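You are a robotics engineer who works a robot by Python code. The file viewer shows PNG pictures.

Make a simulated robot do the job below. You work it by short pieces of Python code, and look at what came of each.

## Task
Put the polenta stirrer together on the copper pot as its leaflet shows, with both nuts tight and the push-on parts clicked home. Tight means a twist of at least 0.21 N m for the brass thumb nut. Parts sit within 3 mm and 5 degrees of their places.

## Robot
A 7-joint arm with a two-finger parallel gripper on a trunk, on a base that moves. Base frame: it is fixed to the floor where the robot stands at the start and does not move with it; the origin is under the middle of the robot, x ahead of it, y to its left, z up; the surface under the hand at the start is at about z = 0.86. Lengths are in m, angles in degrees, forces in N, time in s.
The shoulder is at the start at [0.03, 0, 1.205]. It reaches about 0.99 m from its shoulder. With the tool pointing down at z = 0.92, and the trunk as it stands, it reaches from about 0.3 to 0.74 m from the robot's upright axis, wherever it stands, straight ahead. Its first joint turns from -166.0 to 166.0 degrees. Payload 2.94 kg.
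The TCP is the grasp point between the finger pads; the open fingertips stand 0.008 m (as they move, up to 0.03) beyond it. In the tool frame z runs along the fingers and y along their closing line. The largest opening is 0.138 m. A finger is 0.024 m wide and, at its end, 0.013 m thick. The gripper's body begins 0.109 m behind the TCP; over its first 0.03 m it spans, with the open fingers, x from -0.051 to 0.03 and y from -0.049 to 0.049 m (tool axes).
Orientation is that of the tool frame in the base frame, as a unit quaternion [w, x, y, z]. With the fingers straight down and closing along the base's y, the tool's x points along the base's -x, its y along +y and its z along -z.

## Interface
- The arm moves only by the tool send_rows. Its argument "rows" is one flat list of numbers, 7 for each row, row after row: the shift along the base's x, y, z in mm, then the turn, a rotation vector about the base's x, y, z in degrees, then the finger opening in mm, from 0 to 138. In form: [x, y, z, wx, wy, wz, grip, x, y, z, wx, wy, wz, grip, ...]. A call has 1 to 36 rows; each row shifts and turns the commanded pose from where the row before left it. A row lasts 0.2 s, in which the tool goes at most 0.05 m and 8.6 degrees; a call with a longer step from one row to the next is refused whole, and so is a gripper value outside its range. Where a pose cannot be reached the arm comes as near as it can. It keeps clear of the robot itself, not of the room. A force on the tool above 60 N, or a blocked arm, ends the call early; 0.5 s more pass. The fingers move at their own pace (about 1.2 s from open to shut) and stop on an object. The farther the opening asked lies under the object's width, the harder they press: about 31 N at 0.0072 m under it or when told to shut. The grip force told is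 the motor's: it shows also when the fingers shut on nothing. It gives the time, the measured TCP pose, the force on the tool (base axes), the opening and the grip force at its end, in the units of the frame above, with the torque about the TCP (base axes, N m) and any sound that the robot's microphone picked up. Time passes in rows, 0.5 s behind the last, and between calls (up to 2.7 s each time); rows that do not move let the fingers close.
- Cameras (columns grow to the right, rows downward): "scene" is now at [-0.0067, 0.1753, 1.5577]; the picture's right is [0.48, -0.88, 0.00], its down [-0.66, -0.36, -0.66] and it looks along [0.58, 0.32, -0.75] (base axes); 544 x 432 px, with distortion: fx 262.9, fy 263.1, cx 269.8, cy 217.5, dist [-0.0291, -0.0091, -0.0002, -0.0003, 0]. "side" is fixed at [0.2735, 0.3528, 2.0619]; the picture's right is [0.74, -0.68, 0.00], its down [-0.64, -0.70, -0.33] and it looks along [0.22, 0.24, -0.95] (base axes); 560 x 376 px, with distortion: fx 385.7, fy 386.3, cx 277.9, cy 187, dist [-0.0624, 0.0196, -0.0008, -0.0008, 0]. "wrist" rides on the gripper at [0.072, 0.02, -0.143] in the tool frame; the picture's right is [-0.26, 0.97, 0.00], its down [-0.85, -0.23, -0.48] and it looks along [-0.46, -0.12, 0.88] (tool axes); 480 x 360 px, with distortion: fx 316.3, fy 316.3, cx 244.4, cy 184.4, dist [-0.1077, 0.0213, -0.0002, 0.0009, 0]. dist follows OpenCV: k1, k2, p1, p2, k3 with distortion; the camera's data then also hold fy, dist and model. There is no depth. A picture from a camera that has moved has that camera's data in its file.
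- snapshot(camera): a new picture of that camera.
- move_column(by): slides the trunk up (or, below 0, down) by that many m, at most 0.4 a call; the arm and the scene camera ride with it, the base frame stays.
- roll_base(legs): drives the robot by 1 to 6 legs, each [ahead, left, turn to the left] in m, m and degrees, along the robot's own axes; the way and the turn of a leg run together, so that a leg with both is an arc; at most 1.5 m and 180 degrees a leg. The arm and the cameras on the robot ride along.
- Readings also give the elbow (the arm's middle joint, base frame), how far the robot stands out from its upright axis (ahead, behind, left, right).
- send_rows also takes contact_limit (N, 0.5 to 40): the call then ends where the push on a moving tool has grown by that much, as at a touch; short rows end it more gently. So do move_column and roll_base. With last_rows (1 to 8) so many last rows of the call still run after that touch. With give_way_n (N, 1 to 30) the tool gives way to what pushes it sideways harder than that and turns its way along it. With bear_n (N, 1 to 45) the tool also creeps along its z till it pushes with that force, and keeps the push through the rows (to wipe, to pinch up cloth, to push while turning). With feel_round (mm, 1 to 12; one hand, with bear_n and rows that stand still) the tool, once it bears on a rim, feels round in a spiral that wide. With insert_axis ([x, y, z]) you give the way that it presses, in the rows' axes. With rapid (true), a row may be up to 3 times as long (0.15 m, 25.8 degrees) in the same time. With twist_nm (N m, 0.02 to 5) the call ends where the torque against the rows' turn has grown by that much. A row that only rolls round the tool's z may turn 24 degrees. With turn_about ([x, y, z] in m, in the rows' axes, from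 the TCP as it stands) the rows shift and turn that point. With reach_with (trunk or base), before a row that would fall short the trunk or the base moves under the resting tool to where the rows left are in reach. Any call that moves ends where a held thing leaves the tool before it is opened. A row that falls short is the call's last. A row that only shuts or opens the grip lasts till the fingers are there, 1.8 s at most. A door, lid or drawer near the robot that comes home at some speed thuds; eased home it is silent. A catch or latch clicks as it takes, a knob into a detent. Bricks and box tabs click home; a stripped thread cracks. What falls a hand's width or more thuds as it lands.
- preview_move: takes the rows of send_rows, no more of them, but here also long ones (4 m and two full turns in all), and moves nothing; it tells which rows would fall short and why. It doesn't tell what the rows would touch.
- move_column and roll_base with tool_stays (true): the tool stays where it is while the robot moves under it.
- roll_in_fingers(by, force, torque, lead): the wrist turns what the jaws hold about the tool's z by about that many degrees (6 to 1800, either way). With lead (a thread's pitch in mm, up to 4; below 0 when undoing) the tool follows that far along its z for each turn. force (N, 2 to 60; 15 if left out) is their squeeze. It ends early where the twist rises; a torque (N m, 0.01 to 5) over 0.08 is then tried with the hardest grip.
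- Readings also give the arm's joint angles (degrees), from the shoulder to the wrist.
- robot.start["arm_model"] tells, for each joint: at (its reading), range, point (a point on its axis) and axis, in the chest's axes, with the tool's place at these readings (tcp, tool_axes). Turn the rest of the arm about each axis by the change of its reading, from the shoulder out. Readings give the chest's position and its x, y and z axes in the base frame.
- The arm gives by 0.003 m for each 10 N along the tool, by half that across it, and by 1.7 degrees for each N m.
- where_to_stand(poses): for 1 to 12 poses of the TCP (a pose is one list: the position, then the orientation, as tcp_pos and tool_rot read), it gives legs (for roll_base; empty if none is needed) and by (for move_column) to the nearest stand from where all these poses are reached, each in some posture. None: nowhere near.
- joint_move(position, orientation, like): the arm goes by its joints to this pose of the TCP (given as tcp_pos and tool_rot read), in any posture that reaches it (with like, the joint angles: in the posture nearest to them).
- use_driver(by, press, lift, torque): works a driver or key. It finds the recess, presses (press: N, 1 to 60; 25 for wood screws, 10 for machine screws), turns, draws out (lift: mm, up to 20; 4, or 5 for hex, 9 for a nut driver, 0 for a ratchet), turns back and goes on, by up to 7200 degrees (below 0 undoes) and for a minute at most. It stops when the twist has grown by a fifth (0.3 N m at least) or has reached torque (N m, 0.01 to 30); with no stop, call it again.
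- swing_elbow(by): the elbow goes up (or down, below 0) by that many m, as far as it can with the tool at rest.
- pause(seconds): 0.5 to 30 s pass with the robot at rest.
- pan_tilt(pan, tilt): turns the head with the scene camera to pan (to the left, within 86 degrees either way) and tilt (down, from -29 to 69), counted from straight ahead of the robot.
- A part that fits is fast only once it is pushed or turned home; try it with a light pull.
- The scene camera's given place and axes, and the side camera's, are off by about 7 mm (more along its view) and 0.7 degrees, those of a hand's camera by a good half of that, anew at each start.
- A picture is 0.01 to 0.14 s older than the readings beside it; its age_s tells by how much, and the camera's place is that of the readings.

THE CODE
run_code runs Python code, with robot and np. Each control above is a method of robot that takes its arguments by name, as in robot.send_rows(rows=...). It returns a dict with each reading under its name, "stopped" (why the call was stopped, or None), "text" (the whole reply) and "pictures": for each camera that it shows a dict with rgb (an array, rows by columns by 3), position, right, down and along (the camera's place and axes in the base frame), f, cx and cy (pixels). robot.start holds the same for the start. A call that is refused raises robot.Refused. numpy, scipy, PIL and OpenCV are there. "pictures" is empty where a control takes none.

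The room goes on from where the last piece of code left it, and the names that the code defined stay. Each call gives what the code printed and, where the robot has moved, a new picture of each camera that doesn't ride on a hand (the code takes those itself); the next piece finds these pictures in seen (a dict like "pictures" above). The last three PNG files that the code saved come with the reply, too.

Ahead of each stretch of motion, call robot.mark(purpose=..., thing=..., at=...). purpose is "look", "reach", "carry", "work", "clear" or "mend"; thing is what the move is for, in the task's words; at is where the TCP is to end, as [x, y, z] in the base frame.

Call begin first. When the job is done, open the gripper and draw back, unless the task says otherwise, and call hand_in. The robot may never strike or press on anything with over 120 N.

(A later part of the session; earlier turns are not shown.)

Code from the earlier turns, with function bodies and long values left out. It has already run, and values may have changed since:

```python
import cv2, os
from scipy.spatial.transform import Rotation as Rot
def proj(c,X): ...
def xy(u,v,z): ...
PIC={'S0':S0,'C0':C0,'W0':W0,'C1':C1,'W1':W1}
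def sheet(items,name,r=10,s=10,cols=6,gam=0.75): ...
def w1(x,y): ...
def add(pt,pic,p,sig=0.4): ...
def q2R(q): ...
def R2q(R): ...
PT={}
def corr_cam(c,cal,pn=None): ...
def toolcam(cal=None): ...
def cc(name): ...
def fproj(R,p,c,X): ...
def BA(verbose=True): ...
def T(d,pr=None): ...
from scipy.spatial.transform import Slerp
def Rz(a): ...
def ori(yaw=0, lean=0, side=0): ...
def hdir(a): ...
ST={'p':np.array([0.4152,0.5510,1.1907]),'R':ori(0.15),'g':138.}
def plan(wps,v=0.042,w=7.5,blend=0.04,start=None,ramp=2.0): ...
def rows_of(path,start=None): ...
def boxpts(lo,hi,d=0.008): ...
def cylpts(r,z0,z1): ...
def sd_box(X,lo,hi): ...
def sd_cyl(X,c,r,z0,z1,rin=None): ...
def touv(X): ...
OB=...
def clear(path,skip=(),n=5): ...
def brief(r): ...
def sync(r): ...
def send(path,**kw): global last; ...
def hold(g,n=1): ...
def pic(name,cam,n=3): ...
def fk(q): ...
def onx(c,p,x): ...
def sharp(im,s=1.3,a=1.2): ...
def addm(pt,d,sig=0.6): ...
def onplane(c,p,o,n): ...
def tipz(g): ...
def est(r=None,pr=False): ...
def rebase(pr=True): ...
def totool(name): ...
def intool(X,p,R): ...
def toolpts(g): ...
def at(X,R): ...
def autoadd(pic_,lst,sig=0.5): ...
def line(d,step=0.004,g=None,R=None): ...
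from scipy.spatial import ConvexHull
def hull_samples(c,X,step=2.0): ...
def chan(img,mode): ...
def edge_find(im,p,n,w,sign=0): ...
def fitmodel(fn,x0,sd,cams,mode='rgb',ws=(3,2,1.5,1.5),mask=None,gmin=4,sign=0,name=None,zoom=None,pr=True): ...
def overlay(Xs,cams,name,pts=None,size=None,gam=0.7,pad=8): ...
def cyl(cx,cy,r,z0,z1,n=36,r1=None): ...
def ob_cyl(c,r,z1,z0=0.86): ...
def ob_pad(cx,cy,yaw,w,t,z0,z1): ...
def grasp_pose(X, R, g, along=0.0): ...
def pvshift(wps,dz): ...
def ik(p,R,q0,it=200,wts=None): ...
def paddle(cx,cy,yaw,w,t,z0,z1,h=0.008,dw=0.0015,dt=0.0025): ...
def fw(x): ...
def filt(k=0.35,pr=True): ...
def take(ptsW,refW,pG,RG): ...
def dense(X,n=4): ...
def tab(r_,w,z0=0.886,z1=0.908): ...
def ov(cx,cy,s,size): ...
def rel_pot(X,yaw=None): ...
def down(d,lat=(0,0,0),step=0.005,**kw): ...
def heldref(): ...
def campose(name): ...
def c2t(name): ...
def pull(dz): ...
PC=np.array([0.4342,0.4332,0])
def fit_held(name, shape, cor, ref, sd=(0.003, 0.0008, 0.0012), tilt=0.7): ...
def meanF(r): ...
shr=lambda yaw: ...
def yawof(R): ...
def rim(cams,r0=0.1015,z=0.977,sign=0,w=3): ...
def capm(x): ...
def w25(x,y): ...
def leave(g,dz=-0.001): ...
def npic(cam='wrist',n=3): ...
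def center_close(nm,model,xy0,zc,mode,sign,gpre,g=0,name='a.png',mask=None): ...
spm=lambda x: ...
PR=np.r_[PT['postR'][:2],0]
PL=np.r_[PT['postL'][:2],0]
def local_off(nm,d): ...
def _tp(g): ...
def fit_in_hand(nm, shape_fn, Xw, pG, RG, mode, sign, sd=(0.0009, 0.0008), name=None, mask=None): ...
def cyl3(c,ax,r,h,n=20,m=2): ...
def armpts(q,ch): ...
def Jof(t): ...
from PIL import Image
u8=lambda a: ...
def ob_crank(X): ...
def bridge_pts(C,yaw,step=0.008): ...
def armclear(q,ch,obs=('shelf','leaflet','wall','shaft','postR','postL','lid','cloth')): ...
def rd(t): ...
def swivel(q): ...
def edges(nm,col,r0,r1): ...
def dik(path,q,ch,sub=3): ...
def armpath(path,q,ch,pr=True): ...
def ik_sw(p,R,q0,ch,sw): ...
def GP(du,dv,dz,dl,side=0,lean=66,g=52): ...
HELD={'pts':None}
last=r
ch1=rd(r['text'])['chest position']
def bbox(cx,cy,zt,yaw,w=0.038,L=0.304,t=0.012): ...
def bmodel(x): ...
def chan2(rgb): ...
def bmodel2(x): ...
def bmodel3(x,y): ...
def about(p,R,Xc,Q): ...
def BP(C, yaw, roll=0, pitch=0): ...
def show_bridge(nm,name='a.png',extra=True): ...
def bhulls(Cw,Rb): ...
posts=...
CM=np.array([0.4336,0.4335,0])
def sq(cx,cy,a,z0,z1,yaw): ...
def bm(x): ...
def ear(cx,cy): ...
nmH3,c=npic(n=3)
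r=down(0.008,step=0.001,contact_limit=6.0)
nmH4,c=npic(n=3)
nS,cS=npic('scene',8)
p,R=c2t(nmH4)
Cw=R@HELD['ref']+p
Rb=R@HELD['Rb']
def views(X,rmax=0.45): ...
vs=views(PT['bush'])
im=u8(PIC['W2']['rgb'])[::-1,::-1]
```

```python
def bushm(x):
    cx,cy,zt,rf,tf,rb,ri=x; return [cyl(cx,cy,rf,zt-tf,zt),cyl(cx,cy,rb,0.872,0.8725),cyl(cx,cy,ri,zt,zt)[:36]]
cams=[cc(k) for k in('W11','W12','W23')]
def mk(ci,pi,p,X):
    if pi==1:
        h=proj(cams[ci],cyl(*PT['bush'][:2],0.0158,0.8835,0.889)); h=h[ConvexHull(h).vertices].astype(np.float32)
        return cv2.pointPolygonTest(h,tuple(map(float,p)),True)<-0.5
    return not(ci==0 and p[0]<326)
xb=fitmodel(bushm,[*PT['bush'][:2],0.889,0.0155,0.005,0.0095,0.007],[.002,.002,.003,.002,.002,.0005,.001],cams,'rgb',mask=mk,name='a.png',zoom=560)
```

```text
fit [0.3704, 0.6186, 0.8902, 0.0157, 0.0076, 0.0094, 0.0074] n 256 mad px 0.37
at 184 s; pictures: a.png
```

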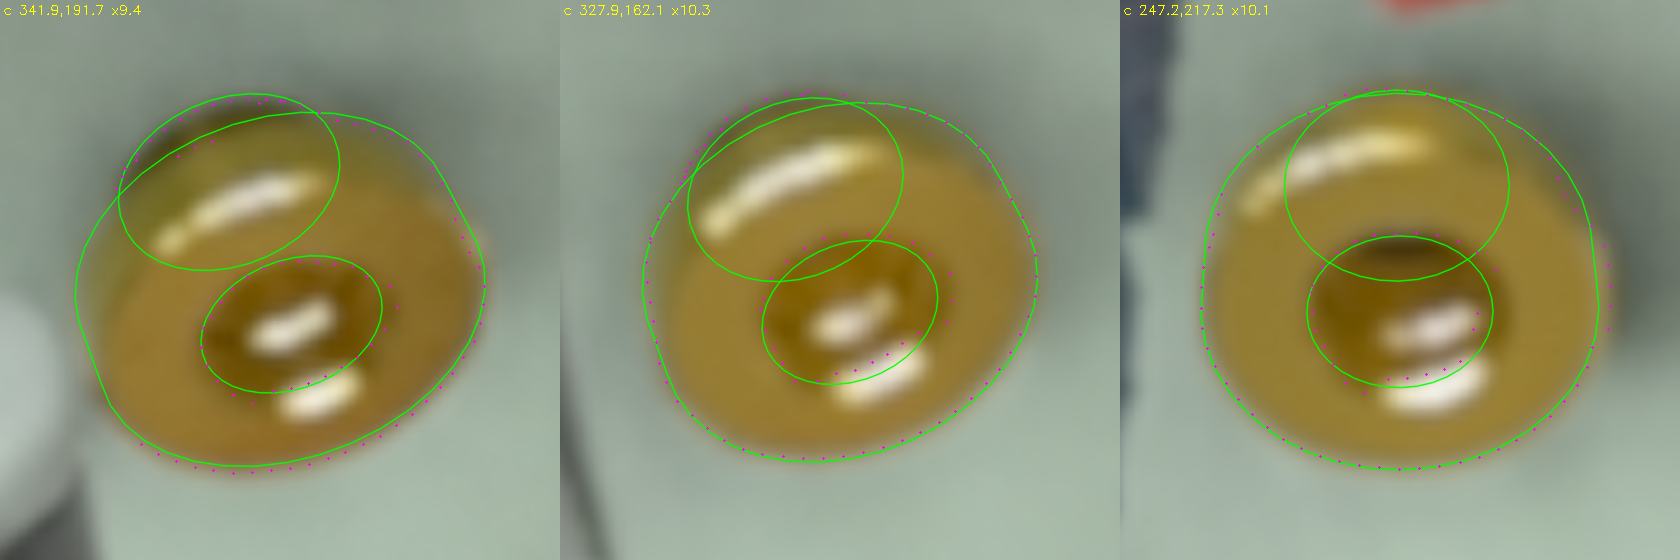

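```python
BT=1.0338
def ob_bridge(X):
    Y=(X-np.r_[CM[:2],0])@Rz(2.12); return sd_box(Y,[-.0205,-.153,BT-0.013],[.0205,.153,BT+0.0005])
OB['bridge']=ob_bridge; OB['postL']=ob_cyl(PL,0.0045,1.055,0.95); OB['postR']=ob_cyl(PR,0.0045,1.055,0.95)
OB['shaft']=ob_cyl(CM,0.0068,1.093,0.87)
HELD={'pts':None}; ST['g']=0; rebase(False)
p0,rel,s1=leave(52,0)
XB=np.array([0.3707,0.6188,0.8842]); Rg=ori(-43,7); pg=grasp_pose(XB,Rg,44)
wps=[(p0+[0,-0.002,0.03],ST['R'],54,0.015,0.03),(p0+[-0.01,0.01,0.105],ori(-86,-56),52,0.04),(np.array([0.365,0.58,1.135]),ori(-60,-10),48,0.05),(pg+[-0.022,0.022,0.13],Rg,46,0.03),(pg+[-0.002,0.002,0.022],Rg,46,0,0.03)]
path=plan(wps,start=s1,w=8); cl=clear(path,n=7); print(len(path),cl); qn=np.array(last['joint angles']); armpath(path,qn,ch1)
print(clear([(pg,Rg,46)],n=6))
full=rel+path+[path[-1]]; pv=robot.preview_move(rows=rows_of(full))['text']; print(pv[:300])
if cl[0][1]>4 and 'every row is in reach' in pv:
    robot.mark(purpose='clear',thing='wooden bridge',at=list(p0+[0,0,0.03])); r=send(full[:5])
    if not r['stopped']:
        robot.mark(purpose='reach',thing='brass bush',at=list(pg)); r=send(full[5:])
        filt(0.3); nm,c=npic(); print(nm)
        bush=lambda x,y,zt=0.8902:[cyl(x,y,0.0157,zt-0.0075,zt)]
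        xx=fitmodel(lambda x:bush(*x),XB[:2],[.003,.003],[c],'yellow',sign=-1,ws=(4,2,1.5))
        overlay(bush(*xx)+[cyl(*xx,0.0074,0.8902,0.8902)],[c],'a.png',pad=40)
```

```text
19 [('bridge', 5.7, 'fing', 0), ('bush', 15.5, 'fing', 18), ('tray', 20.1, 'fing', 18), ('shaft', 22.5, 'fing', 2), ('lid', 24.6, 'fing', 0), ('postR', 24.8, 'fing', 0), ('mat', 32.7, 'fing', 18)]
  arm [(('wjoint', 'postL'), 139.4, 18), (('fore', 'postR'), 153.9, 0), (('wjoint', 'postR'), 159.4, 0), (('wjoint', 'wall'), 160.4, 14)] maxerr 0.0 q [-42.  22.   3. 139. -25.  20. 111.] sw -1
[('bush', 6.1, 'fing', 0), ('mat', 10.7, 'fing', 0), ('bridge', 16.1, 'body', 0), ('tray', 18.6, 'fing', 0), ('spL2', 36.1, 'body', 0), ('postL', 41.1, 'body', 0)]
every row is in reach
t 186.5 tcp [0.4202, 0.4039, 1.1431] err [-2.  -0.6  0.1] [-0.6   0.01 -0.01] F [0.3, 0.2, -0.2] M [-0.01, 0.0, 0.0] w 0.0523 0.1 J [7.7, 22.2, -35.0, 120.4, 44.3, 94.5, 20.6] stop None
    ["joints allow a turn about the tool's z of: [170.0, -200.0]"]
t 193.3 tcp [0.366, 0.6213, 0.9345] err [-0.  -2.  -1.5] [-0.25 -0.18 -0.27] F [0.3, -0.1, 0.8] M [-0.03, -0.04, -0.01] w 0.0466 0.0 J [-164.0, -51.8, -109.1, 139.4, -78.2, 57.1, 156.3] stop None
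    ["joints allow a turn about the tool's z of: [10.0, -330.0]"]
  est [0.3652 0.6218 0.935 ] vs cmd [-0.8 -1.5 -1. ] [-0.22 -0.17 -0.3 ] cam-tcp [-1.5  1.   1. ]
W63
fit [0.3703, 0.6183] n 78 mad px 0.08
at 193 s; pictures: scene, side, a.png
```

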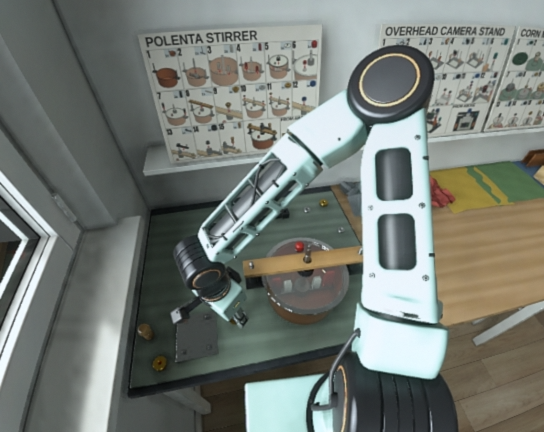

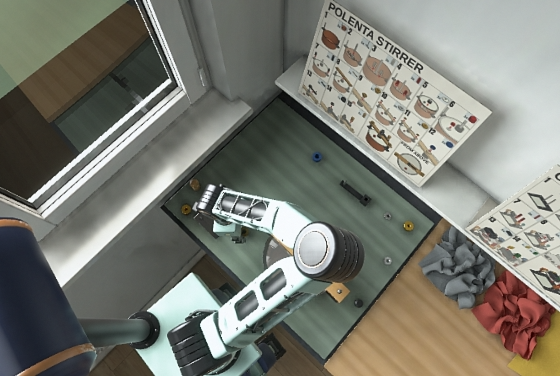

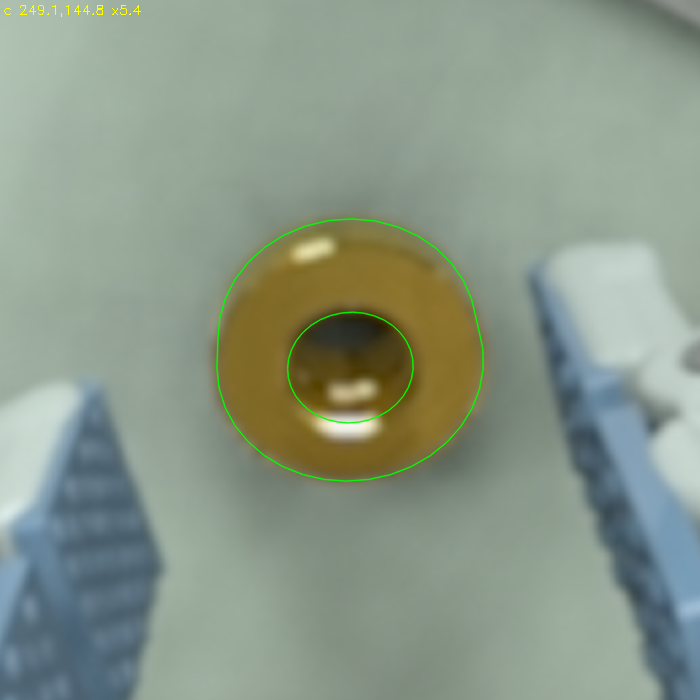

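```python
p,R=c2t(nm); tipc=p+R[:,2]*0.03; d=np.r_[xx,0.8842]-tipc; print('to go',d*1e3)
zc=(ST['p']+ST['R'][:,2]*0.03)[2]; print('cmd tip z',zc, 'read', (np.array(last['tcp_pos'])+R[:,2]*0.03)[2], 'cam',tipc[2])
dd=np.r_[d[:2],0.8842-(zc+tipc[2])/2+0.0003]
path=plan([(ST['p']+dd*[1,1,0.5],ST['R'],42,0.003),(ST['p']+dd,ST['R'],40)],v=0.008)
pv=robot.preview_move(rows=rows_of(path)); print(pv['text'],pv.keys(),len(path))
if 'every row is in reach' in pv['text']:
    r=send(path+[path[-1]],contact_limit=6); filt(0.3); nm,c=npic(); print(nm)
    xx=fitmodel(lambda x:bush(*x),xx,[.003,.003],[c],'yellow',sign=-1,ws=(4,2,1.5),name='a.png')
    p,R=c2t(nm); print('flange top in tool',intool(np.r_[xx,0.8902],p,R)*1e3,'tip z',(p+R[:,2]*0.03)[2])
```

```text
to go [  3.137   -1.3983 -21.477 ]
cmd tip z 0.9059100690426234 read 0.904739866144216 cam 0.9056770007030104
every row is in reach dict_keys(['stopped', 'text', 'every row is in reach', 'pictures']) 5
t 194.8 tcp [0.3692, 0.6217, 0.914] err [ 0.3  0.3 -0.4] [-0.2  -0.11  0.19] F [0.0, 0.0, 0.5] M [-0.01, -0.02, 0.0] w 0.0405 0.1 J [-163.9, -58.9, -109.8, 138.8, -84.6, 61.4, 158.7] stop None
    ["joints allow a turn about the tool's z of: [10.0, -330.0]"]
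  est [0.3691 0.6223 0.9142] vs cmd [ 0.2  0.9 -0.2] [-0.16 -0.12  0.2 ] cam-tcp [-0.2  1.2  0.4]
W64
fit [0.3709, 0.6196] n 85 mad px 0.07
flange top in tool [[-0.5882 -1.2153 24.4162]] tip z 0.8845864500829047
at 195 s; pictures: scene, side, a.png
```

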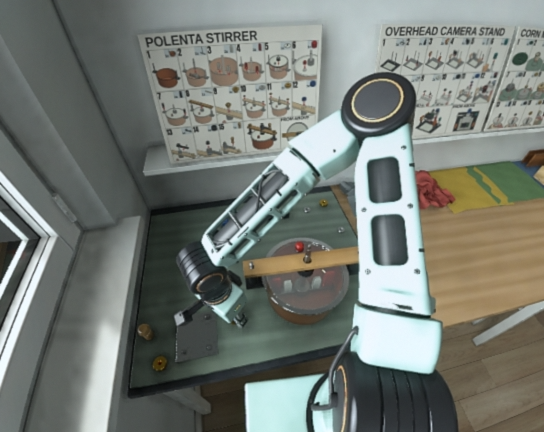

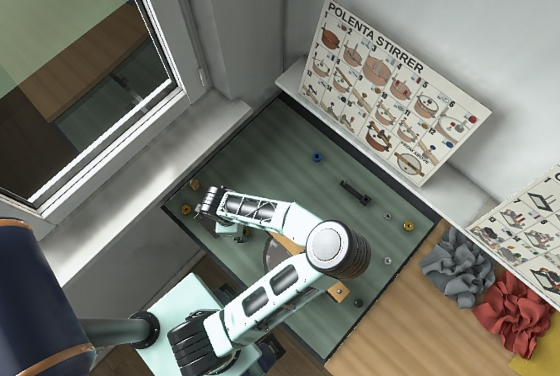

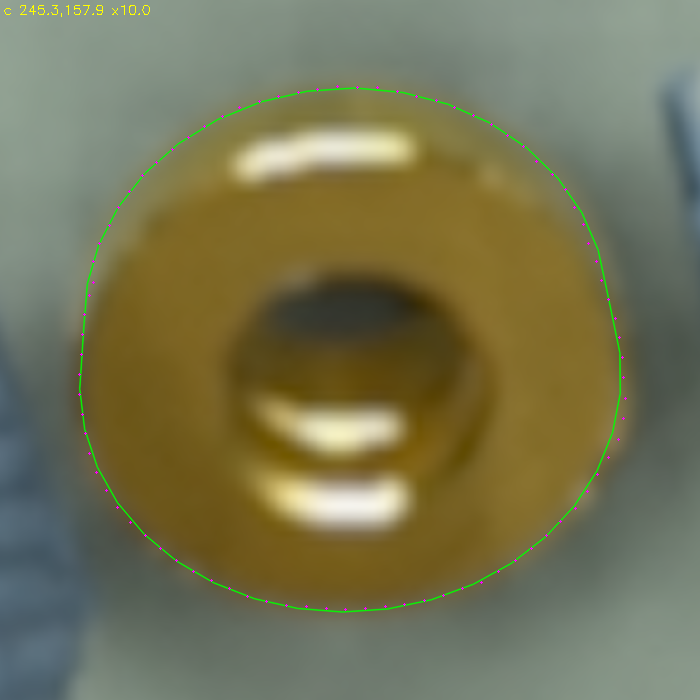

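```python
q=ST['p']+R[:,1]*(-0.0010)+[0,0,-0.0003]
r=send([(q,ST['R'],36),(q,ST['R'],0)]); pG,RG=filt(0.3); nm,c=npic(); print(nm)
xx=fitmodel(lambda x:bush(*x),xx,[.003,.003],[c],'yellow',sign=-1,ws=(4,2,1.5),name='a.png',mask=lambda ci,pi,p_,X:abs((X-np.r_[xx,0.89])@R[:,1])<0.0135)
p,R=c2t(nm); print('flange top in tool',intool(np.r_[xx,0.8902],p,R)*1e3,'tip z',(p+R[:,2]*0.03)[2])
take(np.vstack([cyl(*xx,0.0157,0.8827,0.8902,24),cyl(*xx,0.0094,0.872,0.877,16)]),np.r_[xx,0.8902],p,R); nmG=nm
qn=np.array(last['joint angles'])
for yaw in(-43,-20,0):
    Rp=Rz(yaw+43)@ST['R']; 
    wps=[(ST['p']+[-0.004,0.004,0.04],ST['R'],0,0.02,0.03),(at([0.362,0.61,1.095],Rz((yaw+43)*0.3)@ST['R']),Rz((yaw+43)*0.3)@ST['R'],0,0.05),(at(CM+[-0.012,0.035,1.130],Rp),Rp,0,0.02),(at(CM+[0,0,1.118],Rp),Rp,0,0,0.02)]
    path=plan(wps); print(yaw,len(path),clear(path,skip=('bush','mat'),n=4)); armpath(path,qn,ch1)
    print(robot.preview_move(rows=rows_of(path+[(at(CM+[0,0,1.041],Rp),Rp,0)]))['text'][:400])
```

```text
t 195.5 tcp [0.3672, 0.6196, 0.9129] err [-1.1 -1.4 -1.1] [-0.16 -0.07  0.13] F [-0.6, 0.6, -0.6] M [0.01, 0.03, -0.01] w 0.0313 30.5 J [-163.9, -58.9, -110.0, 139.1, -84.9, 61.2, 158.9] stop None
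    ["joints allow a turn about the tool's z of: [10.0, -330.0]"]
  est [0.3671 0.6208 0.9128] vs cmd [-1.2 -0.2 -1.2] [-0.12 -0.08  0.14] cam-tcp [-0.2  2.4 -0.2]
W65
fit [0.3694, 0.6198] n 54 mad px 0.08
flange top in tool [[-0.4535 -0.0484 22.6861]] tip z 0.8828873803951889
-43 14 [('shaft', 7.3, 'held', 13), ('bridge', 17.2, 'body', 0), ('tray', 34.2, 'fing', 0), ('spL2', 39.4, 'body', 0)]
  arm [(('fore', 'postL'), 132.6, 0), (('wjoint', 'postL'), 136.7, 0), (('fore', 'shaft'), 162.9, 0), (('wjoint', 'wall'), 181.9, 1)] maxerr 0.0 q [-111.  -65.  -61.  132.  -59.   95.  113.] sw -76
every row is in reach
-20 14 [('shaft', 7.3, 'held', 13), ('bridge', 17.2, 'body', 0), ('tray', 34.2, 'fing', 0), ('spL2', 39.4, 'body', 0)]
  arm [(('fore', 'postL'), 132.6, 0), (('wjoint', 'postL'), 136.7, 0), (('fore', 'shaft'), 162.9, 0), (('wjoint', 'wall'), 181.9, 1)] maxerr 0.0 q [-112.  -71.  -58.  133.  -62.   99.   92.] sw -85
every row is in reach
0 14 [('shaft', 7.3, 'held', 13), ('bridge', 17.3, 'body', 0), ('tray', 34.2, 'fing', 0), ('spL2', 39.6, 'body', 0)]
  arm [(('fore', 'postL'), 133.0, 0), (('wjoint', 'postL'), 137.1, 0), (('fore', 'shaft'), 163.2, 0), (('wjoint', 'wall'), 181.9, 1)] maxerr 0.0 q [-113.  -77.  -56.  133.  -63.  102.   73.] sw -92
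every row is in reach
at 196 s; pictures: scene, side, a.png
```

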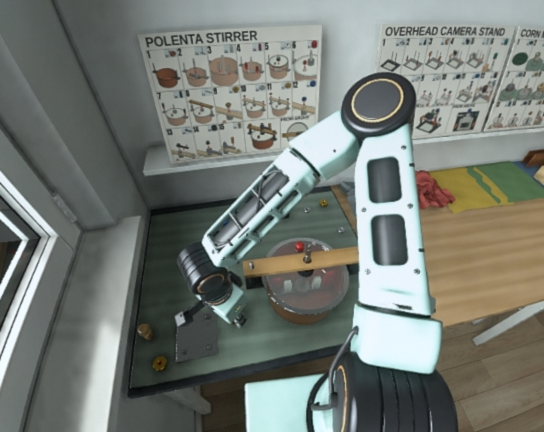

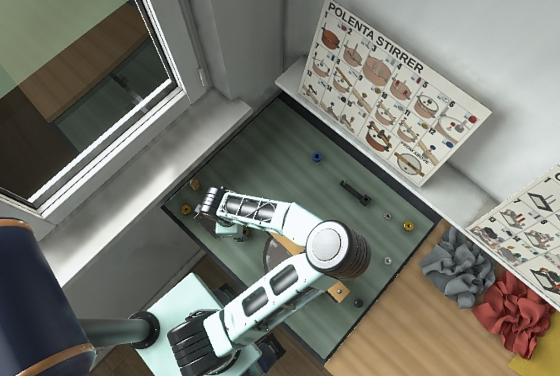

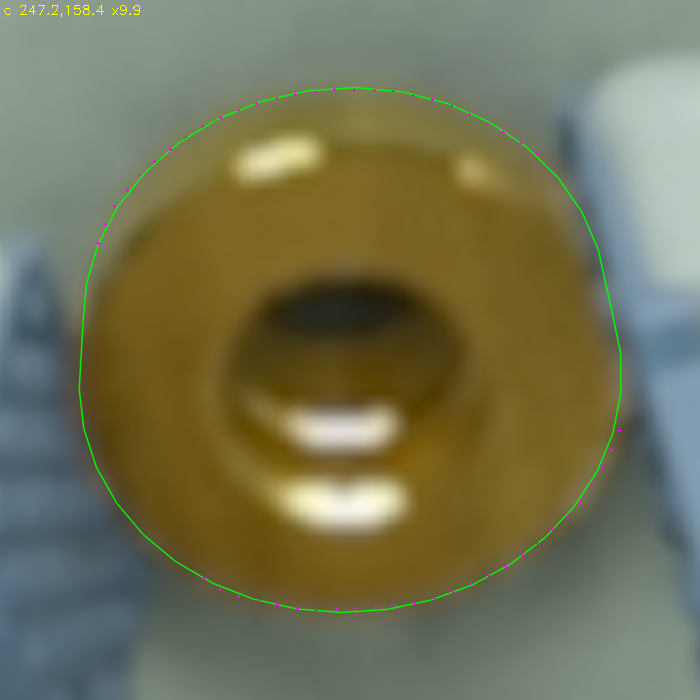

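```python
HELD['ref']=np.array([-0.0005,-0.0001,0.0232])
Rp=ST['R'].copy()
wps=[(ST['p']+[-0.004,0.004,0.04],Rp,0,0.02,0.03),(at([0.364,0.608,1.095],Rp),Rp,0,0.05),(at(CM+[-0.012,0.035,1.128],Rp),Rp,0,0.02),(at(CM+[0,0,1.116],Rp),Rp,0,0,0.02)]
path=plan(wps); print(clear(path,skip=('bush','mat'),n=4))
robot.mark(purpose='carry',thing='brass bush',at=list(at(CM+[0,0,1.041],Rp)))
r=send(path+[path[-1]]); filt(0.3); nm,c=npic(); print(nm)
p,R=c2t(nm); Xh=R@HELD['ref']+p; print(rel_pot(Xh))
shaftm=lambda x,y:[cyl(x,y,0.0035,1.077,1.091),sq(x,y,0.009,1.056,1.077,2.1),cyl(x,y,0.0064,BT,1.055),cyl(x,y,0.010,BT,BT)]
overlay(bush(*Xh)+[cyl(*Xh[:2],0.0074,Xh[2],Xh[2])]+shaftm(*CM[:2]),[c],'a.png',pad=25,size=900)
```

```text
[('shaft', 5.8, 'held', 12), ('bridge', 17.3, 'body', 0), ('tray', 34.2, 'fing', 0), ('spL2', 39.7, 'body', 0)]
t 198.6 tcp [0.4299, 0.4347, 1.1401] err [-1.3 -1.2  1.1] [-0.12 -0.05  0.08] F [-0.6, 0.0, -0.7] M [0.0, 0.01, 0.01] w 0.0313 30.5 J [-109.4, -62.1, -61.8, 131.9, -58.0, 92.6, 110.8] stop None
    ["joints allow a turn about the tool's z of: [100.0, -290.0]"]
  est [0.4302 0.4345 1.1402] vs cmd [-1.  -1.4  1.3] [-0.1  -0.1   0.05] cam-tcp [ 0.5 -0.4  0.3]
W66
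[  -1.3   -1.2 1117.4]
at 199 s; pictures: scene, side, a.png
```

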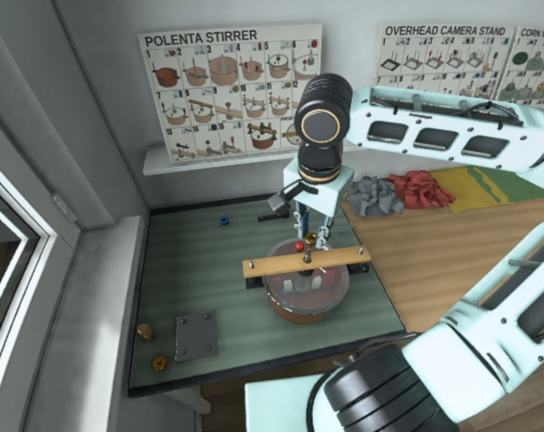

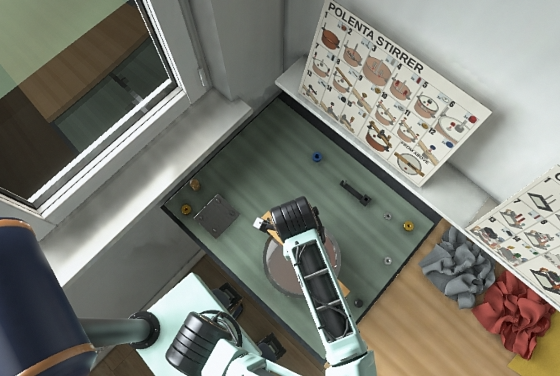

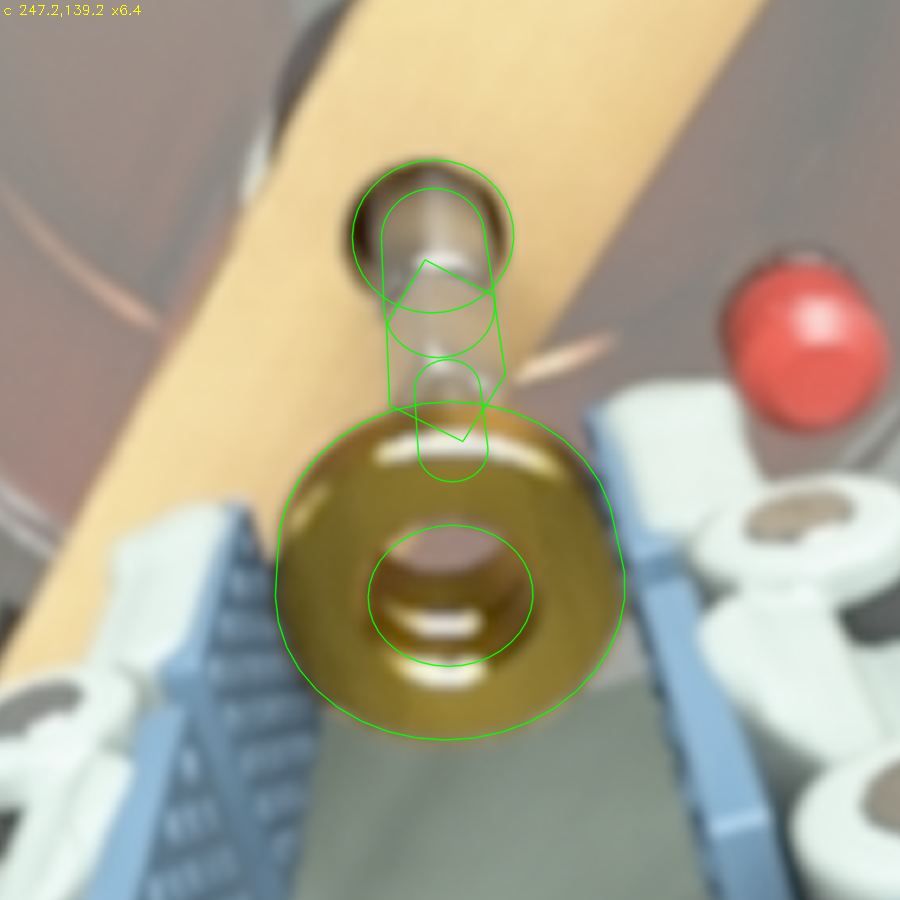

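```python
xh=fitmodel(lambda x:[cyl(x[0],x[1],0.010,BT,BT)[:36]],CM[:2],[.002,.002],[c],'gray',sign=1,mask=lambda ci,pi,p_,X:p_[1]<proj(c,CM+[0,0,BT])[0][1]+5,ws=(3,2,1.5))
print(rel_pot(np.r_[xh,0])); lat=np.r_[xh-Xh[:2],0]; print(lat*1e3)
r=down(0.046,lat=lat,step=0.005,contact_limit=3)
if not r['stopped']:
    filt(0.3); nm,c=npic(); p,R=c2t(nm); Xh=R@HELD['ref']+p; print(nm,rel_pot(Xh))
    overlay(bush(*Xh)+[cyl(*Xh[:2],0.0074,Xh[2],Xh[2])]+shaftm(*CM[:2]),[c],'a.png',pad=25,size=900)
```

```text
fit [0.4328, 0.433] n 25 mad px 0.12
[-1.4 -0.1  0. ]
[-0.2063  1.0945  0.    ]
t 201.1 tcp [0.4318, 0.4362, 1.093] err [ 1.1 -0.4 -0.3] [-0.09 -0.02  0.07] F [0.2, -0.1, -0.5] M [0.0, -0.02, -0.01] w 0.0313 30.9 J [-110.6, -63.7, -68.5, 136.2, -63.6, 87.7, 113.4] stop None
    ["joints allow a turn about the tool's z of: [100.0, -290.0]"]
  est [0.4318 0.4365 1.0932] vs cmd [ 1.1 -0.1 -0.1] [-0.13 -0.03  0.04] cam-tcp [-0.   0.5  0.4]
W67 [   0.     0.9 1070.5]
at 201 s; pictures: scene, side, a.png
```

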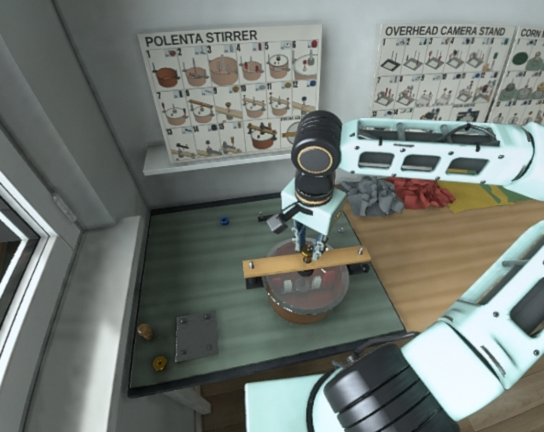

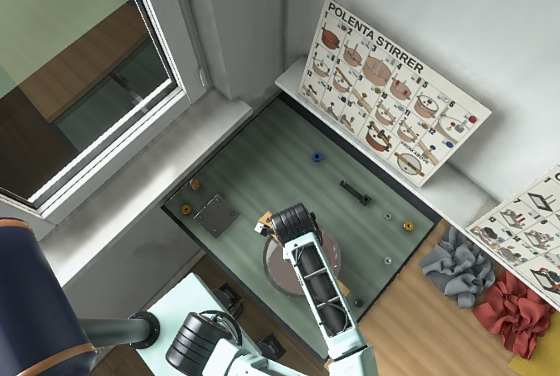

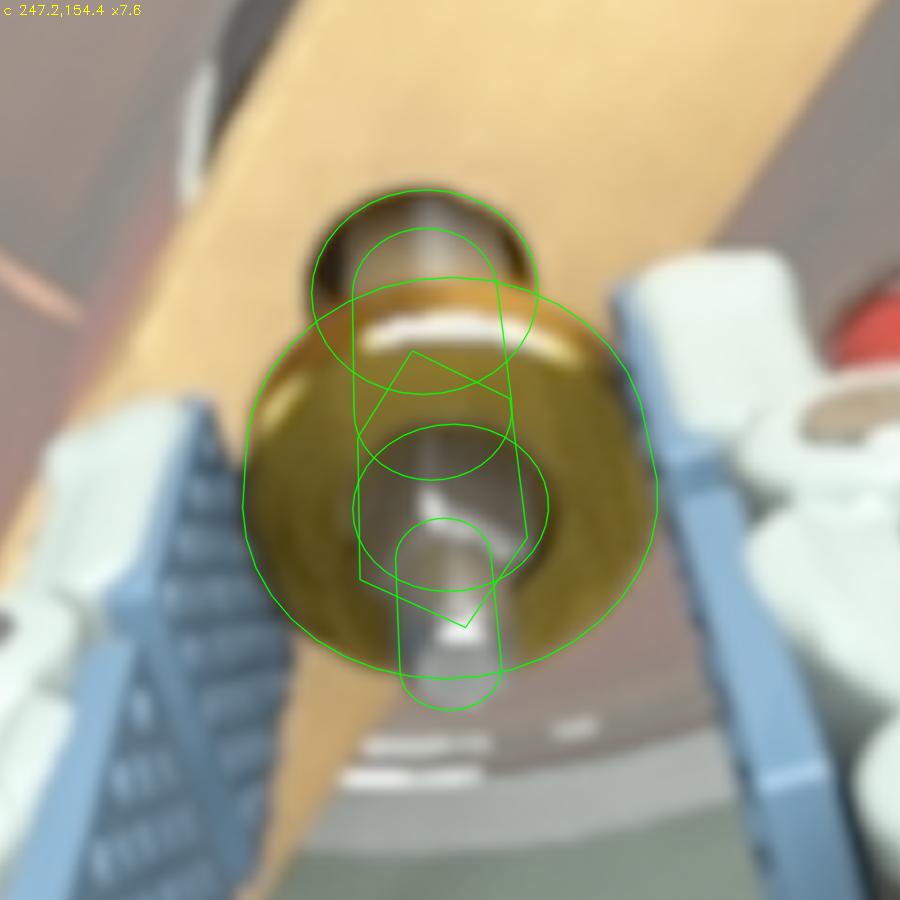

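```python
r=down(0.034,lat=hdir(2.1)*-0.0005+hdir(92.1)*-0.0005,step=0.003,contact_limit=6)
filt(0.3); nm,c=npic(); p,R=c2t(nm); Xh=R@HELD['ref']+p; print(nm,rel_pot(Xh),'tip z',(p+R[:,2]*0.03)[2])
overlay(bush(*Xh)+[cyl(*Xh[:2],0.0074,Xh[2],Xh[2])]+shaftm(*CM[:2]),[c],'a.png',pad=25,size=900)
```

```text
t 203.3 tcp [0.4318, 0.4361, 1.0729] err [ 1.3  0.1 13.6] [-0.1  -0.11  0.17] F [0.3, -0.4, 0.0] M [-0.01, -0.01, -0.01] w 0.0313 30.5 J [-110.9, -64.4, -71.5, 138.0, -66.3, 85.6, 114.4] stop stopped in row 9: the force on the tool changed by as much as was asked; the commanded pose now lies on the row's line, as far along as the tool got
    ["joints allow a turn about the tool's z of: [100.0, -290.0]", "stopped in row 9: the force on the tool changed by as much as was asked; the commanded pose now lies on the row's line, as far along as the tool got"]
  est [0.4312 0.4357 1.0736] vs cmd [-0.6 -0.4  0.7] [-0.01 -0.02 -0.06] cam-tcp [-1.2 -0.9  1.3]
W68 [  -1.1   -0.5 1051.3] tip z 1.0445003324911581
at 203 s; pictures: scene, side, a.png
```

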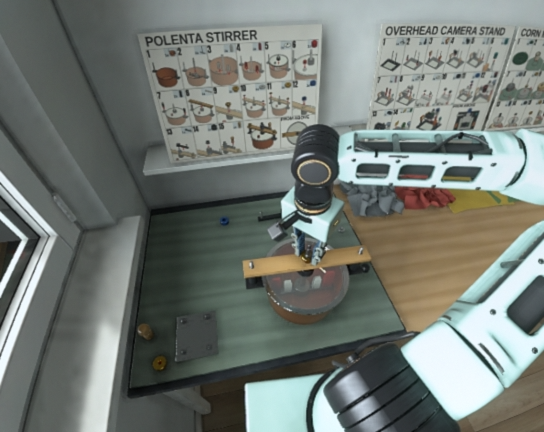

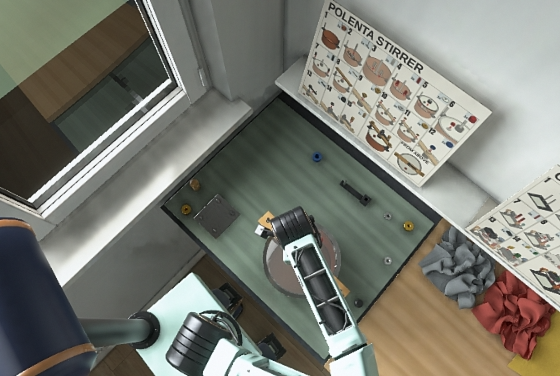

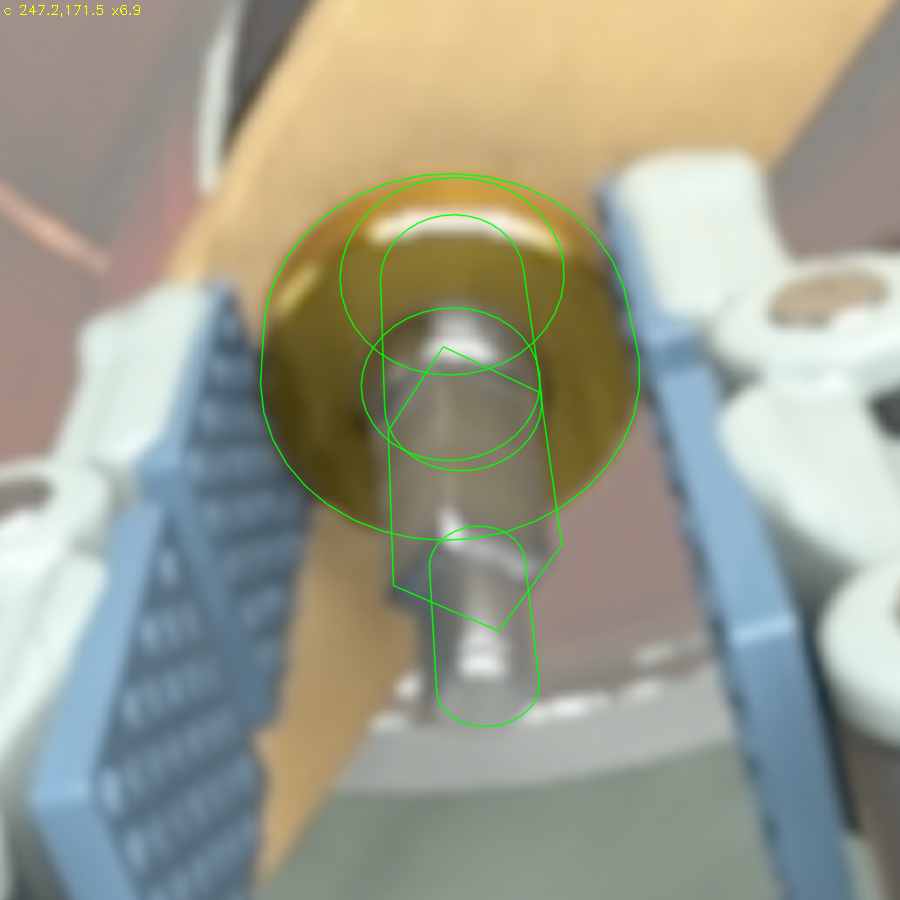

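```python
def bridge_edges(nm,x0=0.0):
    c=cc(nm)
    f=lambda x:[np.array([[a*0.0203+x[0],b*0.07,0] for a in(-1,1) for b in(-1,1)])@Rz(x[1]).T+CM+[0,0,BT]]
    return f
res={}
for n_ in('W66','W67','W68'):
    c=cc(n_); p,R=c2t(n_); Xh=R@HELD['ref']+p
    xr=fitmodel(lambda x:[cyl(x[0],x[1],0.0107,0.992,1.003)],[0.4994,0.4362],[.003,.003],[c],'red',sign=-1,mask=lambda ci,pi,p_,X:True,ws=(4,2,1.5),pr=False)
    out=[rel_pot(Xh)[:2],rel_pot(np.r_[xr,0])[:2]]
    if n_!='W68':
        y0_=proj(c,CM+[0,0,BT])[0][1]+(5 if n_=='W66' else -2)
        xh=fitmodel(lambda x:[cyl(x[0],x[1],x[2],BT,BT)[:36]],[*CM[:2],0.01],[.002,.002,.0003],[c],'gray',sign=1,mask=lambda ci,pi,p_,X:p_[1]<y0_,ws=(3,2,1.5)); out.append(rel_pot(np.r_[xh[:2],0])[:2])
    # bridge edges: sample the blue channel across them
    im=(c['rgb'][...,0].astype(float)-c['rgb'][...,2]).astype(np.float32); E=[]
    for side in(-1,1):
        o=[]
        for b in np.arange(0.02,0.06,0.005):
            a=np.linspace(0.016,0.025,46)*side; X=np.stack([a,np.full_like(a,b),np.zeros_like(a)],1)@Rz(2.1).T+PC+[0,0,BT]; q=proj(c,X).astype(np.float32)
            v=cv2.remap(im,q[:,0][None],q[:,1][None],cv2.INTER_CUBIC)[0]; g=-np.gradient(v); g=np.maximum(g-g.max()*0.4,0); o.append((a*g).sum()/g.sum())
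        E.append(np.round(np.array(o)*1e3,1))
    print(n_,'bush, redcap, hole',out,'\n   edges',E)
Image.fromarray(np.hstack([u8(PIC[k]['rgb']) for k in('W66','W67','W68')])).save('a.png')
```

```text
fit [0.433, 0.4328, 0.0103] n 26 mad px 0.07
W66 bush, redcap, hole [array([-1.3, -1.2]), array([64.4,  0.6]), array([-1.2, -0.4])] 
   edges [array([-23. , -22.7, -22.9, -22.6, -22.6, -22.6, -22.2, -22.1]), array([18.6, 18.6, 18.6, 18.7, 18.8, 18.7, 18.7, 18.7])]
fit [0.4331, 0.4334, 0.0102] n 22 mad px 0.03
W67 bush, redcap, hole [array([0. , 0.9]), array([64.4,  1. ]), array([-1.1,  0.3])] 
   edges [array([-22.9, -22.8, -22.6, -22.6, -22.7, -22.7, -22.4, -22.3]), array([18.7, 18.8, 18.8, 18.9, 18.9, 18.8, 18.9, 18.9])]
W68 bush, redcap, hole [array([-1.1, -0.5]), array([64.7, -0.3])] 
   edges [array([-23.7, -23.7, -23.5, -23.5, -23.5, -23.5, -23.2, -23.1]), array([24.5, 18.4, 18.4, 18.4, 18.5, 18.5, 18.4, 18.4])]
at 203 s; pictures: a.png
```

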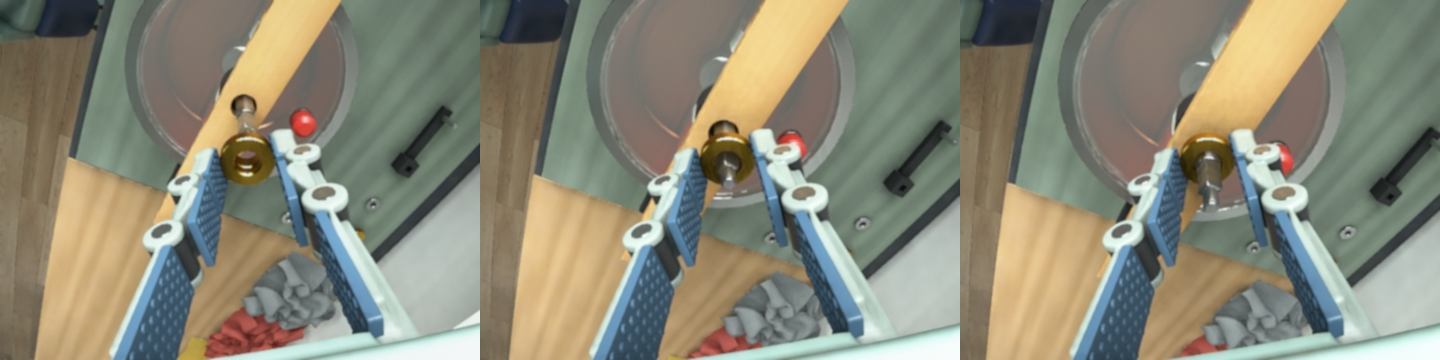

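```python
lat=hdir(2.1)*-0.0007+hdir(92.1)*-0.0001
pa=[(ST['p']+lat+[0,0,0.0003],ST['R'],0)]+[(ST['p']+lat+[0,0,-z],ST['R'],0) for z in np.arange(0.0015,0.016,0.0015)]
r=send(pa,contact_limit=10)
filt(0.3); nm,c=npic(); p,R=c2t(nm); Xh=R@HELD['ref']+p; print(nm,rel_pot(Xh),'tip z',(p+R[:,2]*0.03)[2])
overlay(bush(*Xh)+[cyl(*Xh[:2],0.0074,Xh[2],Xh[2])]+shaftm(*CM[:2]),[c],'a.png',pad=25,size=900)
```

```text
t 204.9 tcp [0.4314, 0.436, 1.0727] err [ 0.5  0.2 14.6] [0.   0.01 0.02] F [1.6, -1.8, 0.5] M [-0.02, -0.05, 0.01] w 0.0313 30.6 J [-110.8, -64.1, -71.5, 138.1, -66.2, 85.3, 114.4] stop stopped in row 5: the force on the tool changed by as much as was asked; the commanded pose now lies on the row's line, as far along as the tool got
    ["joints allow a turn about the tool's z of: [100.0, -290.0]", "stopped in row 5: the force on the tool changed by as much as was asked; the commanded pose now lies on the row's line, as far along as the tool got"]
  est [0.4308 0.4356 1.0734] vs cmd [-0.6 -0.4  0.7] [-0.01 -0.02 -0.06] cam-tcp [-1.2 -0.9  1.3]
W69 [  -1.5   -0.6 1051.1] tip z 1.0443246711413028
at 205 s; pictures: scene, side, a.png
```

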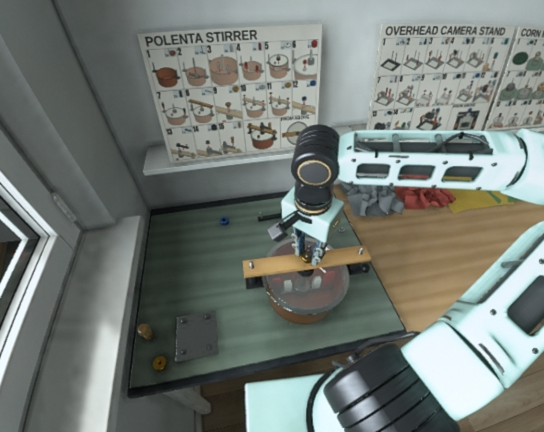

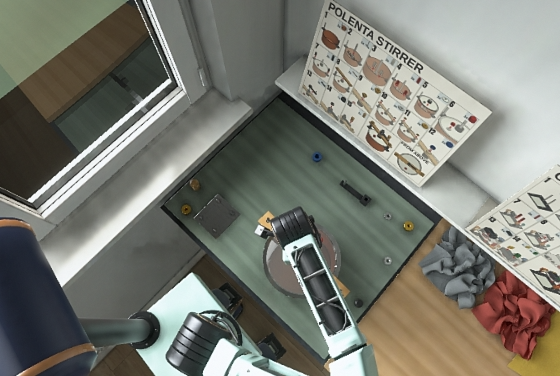

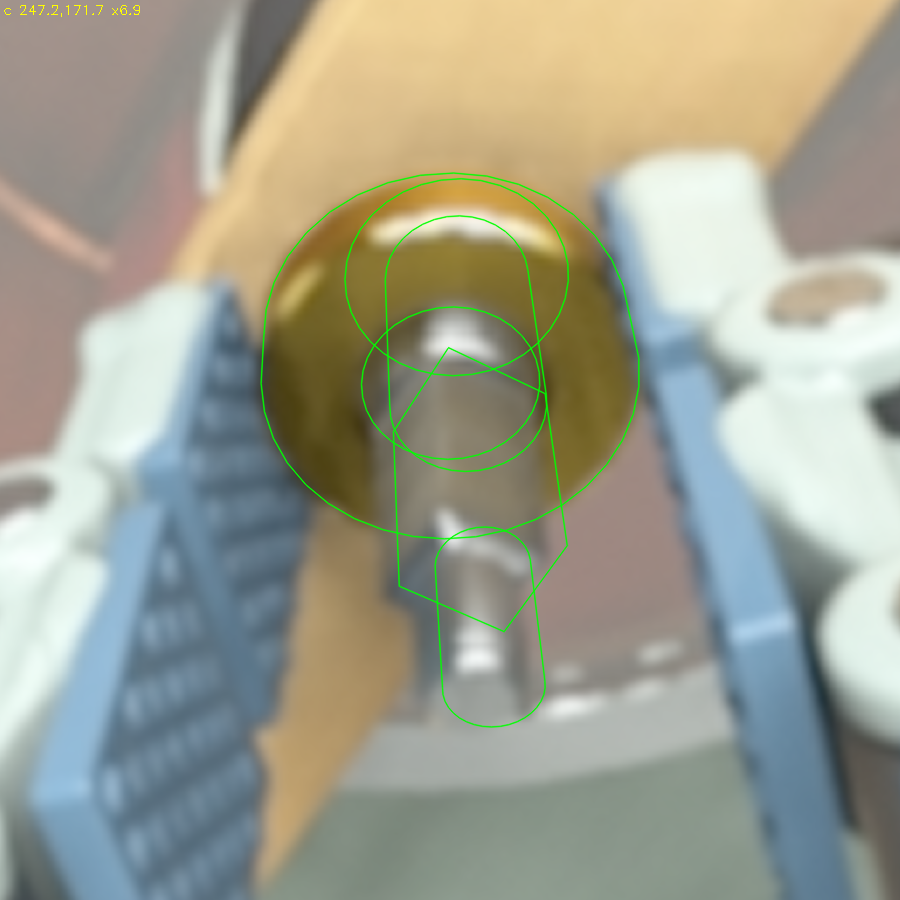

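```python
r=send(hold(0,10),bear_n=12,feel_round=2,insert_axis=[0,0,-1])
print(r['text'][-600:])
filt(0.3); nm,c=npic(); p,R=c2t(nm); Xh=R@HELD['ref']+p; print(nm,rel_pot(Xh),'tip z',(p+R[:,2]*0.03)[2])
overlay(bush(*Xh)+[cyl(*Xh[:2],0.0074,Xh[2],Xh[2])]+shaftm(*CM[:2]),[c],'a.png',pad=25,size=900)
```

```text
t 217.4 tcp [0.4316, 0.4327, 1.0634] err [ 0.4 -3.2 -9.5] [1.01 0.5  0.81] F [0.1, 0.8, 0.8] M [0.01, 0.04, 0.02] w 0.0313 30.9 J [-108.7, -61.2, -74.2, 138.5, -65.6, 80.0, 110.9] stop stopped in row 10: it sank and bears again, or is held from two sides; the commanded pose is now the measured one
    ['mean force: [1.54, -0.93, 7.23]', "joints allow a turn about the tool's z of: [110.0, -290.0]", 'the tool went since the first touch: [0.001, -0.002, -0.01]', 'stopped in row 10: it sank and bears again, or is held from two sides; the commanded pose is now the measured one']
: [-108.7, -61.2, -74.2, 138.5, -65.6, 80.0, 110.9]
elbow: [0.2497, 0.1437, 1.3872]
joints allow a turn about the tool's z of: [110.0, -290.0]
the tool went since the first touch: [0.001, -0.002, -0.01]
trunk travel left (down, up): [-0.426, 0.028]
robot x, y, heading: [0.0898, 0.4301, -0.4]
stands out: [0.385, 0.283, 0.283, 0.355]
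chest position: [0.0903, 0.4268, 1.2055]
chest axes: [[1.0, -0.005, 0.0002], [0.005, 1.0, -0.0001], [-0.0002, 0.0001, 1.0]]
head pan, tilt: [-6.1, 48.0]
stopped in row 10: it sank and bears again, or is held from two sides; the commanded pose is now the measured one
  est [0.4315 0.4332 1.0637] vs cmd [-0.1  0.5  0.3] [ 0.07 -0.01 -0.04] cam-tcp [-0.3  1.1  0.7]
W70 [  -0.6   -1.2 1041. ] tip z 1.034172980854451
at 217 s; pictures: scene, side, a.png
```

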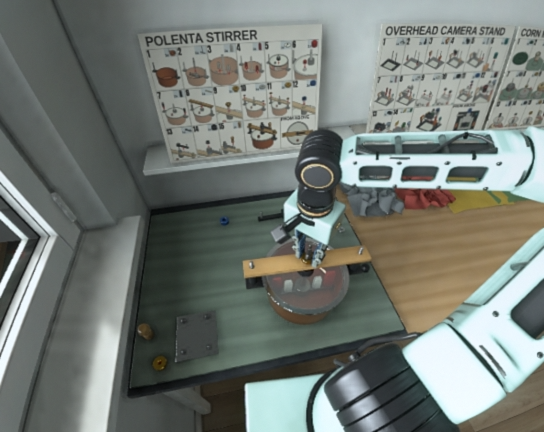

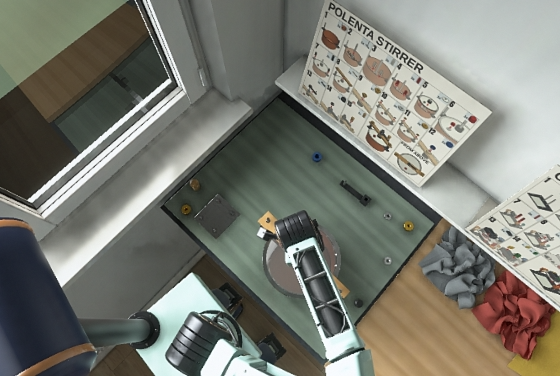

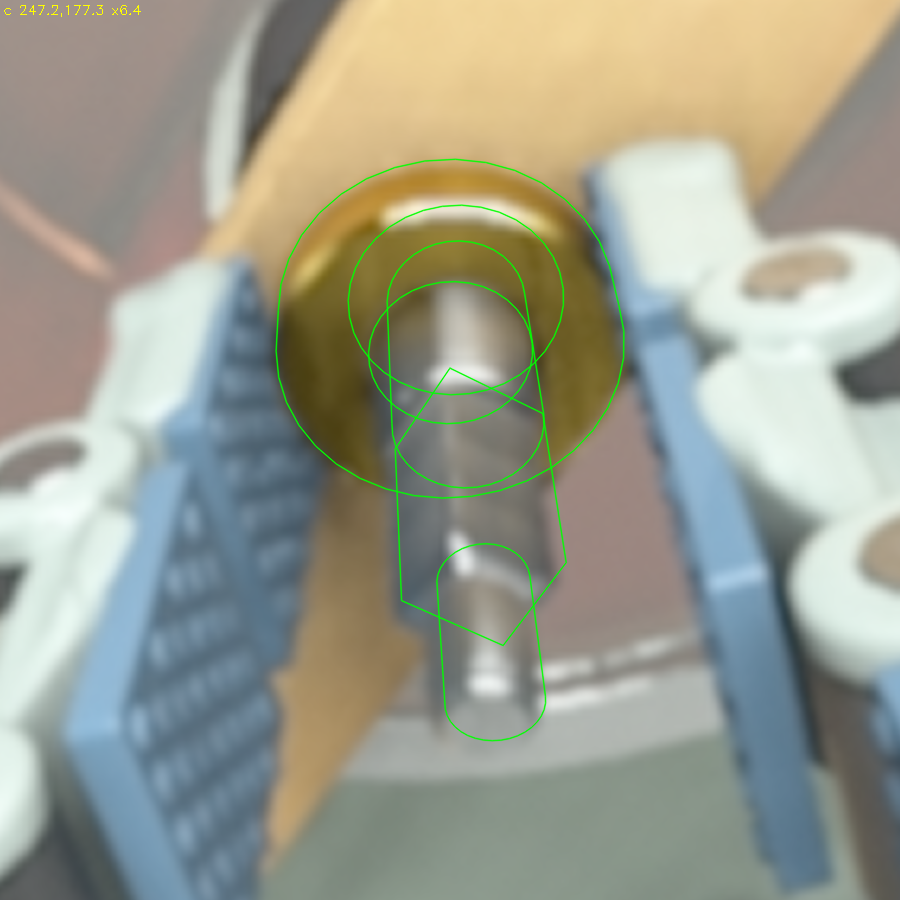

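```python
ST['g']=0; rebase(False)
Xc=np.r_[Xh[:2],0]+[0.0002,-0.0003,0]; Rv=ori(-43,0)
tip0=ST['p']+ST['R'][:,2]*0.03
robot.mark(purpose='work',thing='brass bush',at=list(grasp_pose(Xc+[0,0,1.041],Rv,20)))
Rh=Slerp([0,1],Rot.from_matrix([ST['R'],Rv]))(0.5).as_matrix()
pa=[(ST['p'].copy(),ST['R'],37),(grasp_pose(Xc+[0,0,1.040],Rh,30),Rh,37),(grasp_pose(Xc+[0,0,1.0455],Rv,30),Rv,37),(grasp_pose(Xc+[0,0,1.0455],Rv,30),Rv,19)]
r=send(pa); filt(0.3); nm,c=npic(); p,R=c2t(nm); print(nm,rel_pot(p+R[:,2]*0.03))
r=down(0.012,step=0.0015,contact_limit=15)
p_,R_=filt(0.3); nm2,c2=npic(); p,R=c2t(nm2); print(nm2,rel_pot(p+R[:,2]*0.03),rel_pot(p_+R_[:,2]*0.03))
overlay(bush(*Xc[:2],1.041)+shaftm(*Xc[:2]),[c,c2],'a.png',pad=25)
```

```text
t 219.2 tcp [0.4335, 0.4311, 1.0742] err [-0.3 -0.6 -1.3] [ 0.11 -0.04 -0.07] F [-0.9, -0.6, -0.2] M [0.0, 0.0, 0.02] w 0.0191 0.1 J [-107.8, -63.2, -74.2, 133.6, -60.3, 82.1, 106.0] stop None
    ["joints allow a turn about the tool's z of: [200.0, -280.0]"]
  est [0.4334 0.4317 1.0744] vs cmd [-0.4  0.  -1.1] [ 0.09 -0.17 -0.08] cam-tcp [-0.3  1.1  0.4]
W71 [  -0.5   -1.  1044.7]
t 221.4 tcp [0.4337, 0.4319, 1.0702] err [0.  0.2 7. ] [ 0.04 -0.1  -0.05] F [-0.3, 1.1, 0.8] M [-0.02, 0.03, 0.01] w 0.0191 0.1 J [-108.1, -63.6, -74.8, 134.0, -61.0, 81.8, 106.4] stop stopped in row 8: the force on the tool changed by as much as was asked; the commanded pose now lies on the row's line, as far along as the tool got
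    ["joints allow a turn about the tool's z of: [120.0, -280.0]", "stopped in row 8: the force on the tool changed by as much as was asked; the commanded pose now lies on the row's line, as far along as the tool got"]
  est [0.4332 0.4324 1.0697] vs cmd [-0.5  0.5 -0.5] [-0.02 -0.04 -0.02] cam-tcp [-0.9  0.9 -0.9]
W72 [  -1.2   -0.4 1039.3] [  -0.9   -0.8 1039.7]
at 221 s; pictures: scene, side, a.png
```

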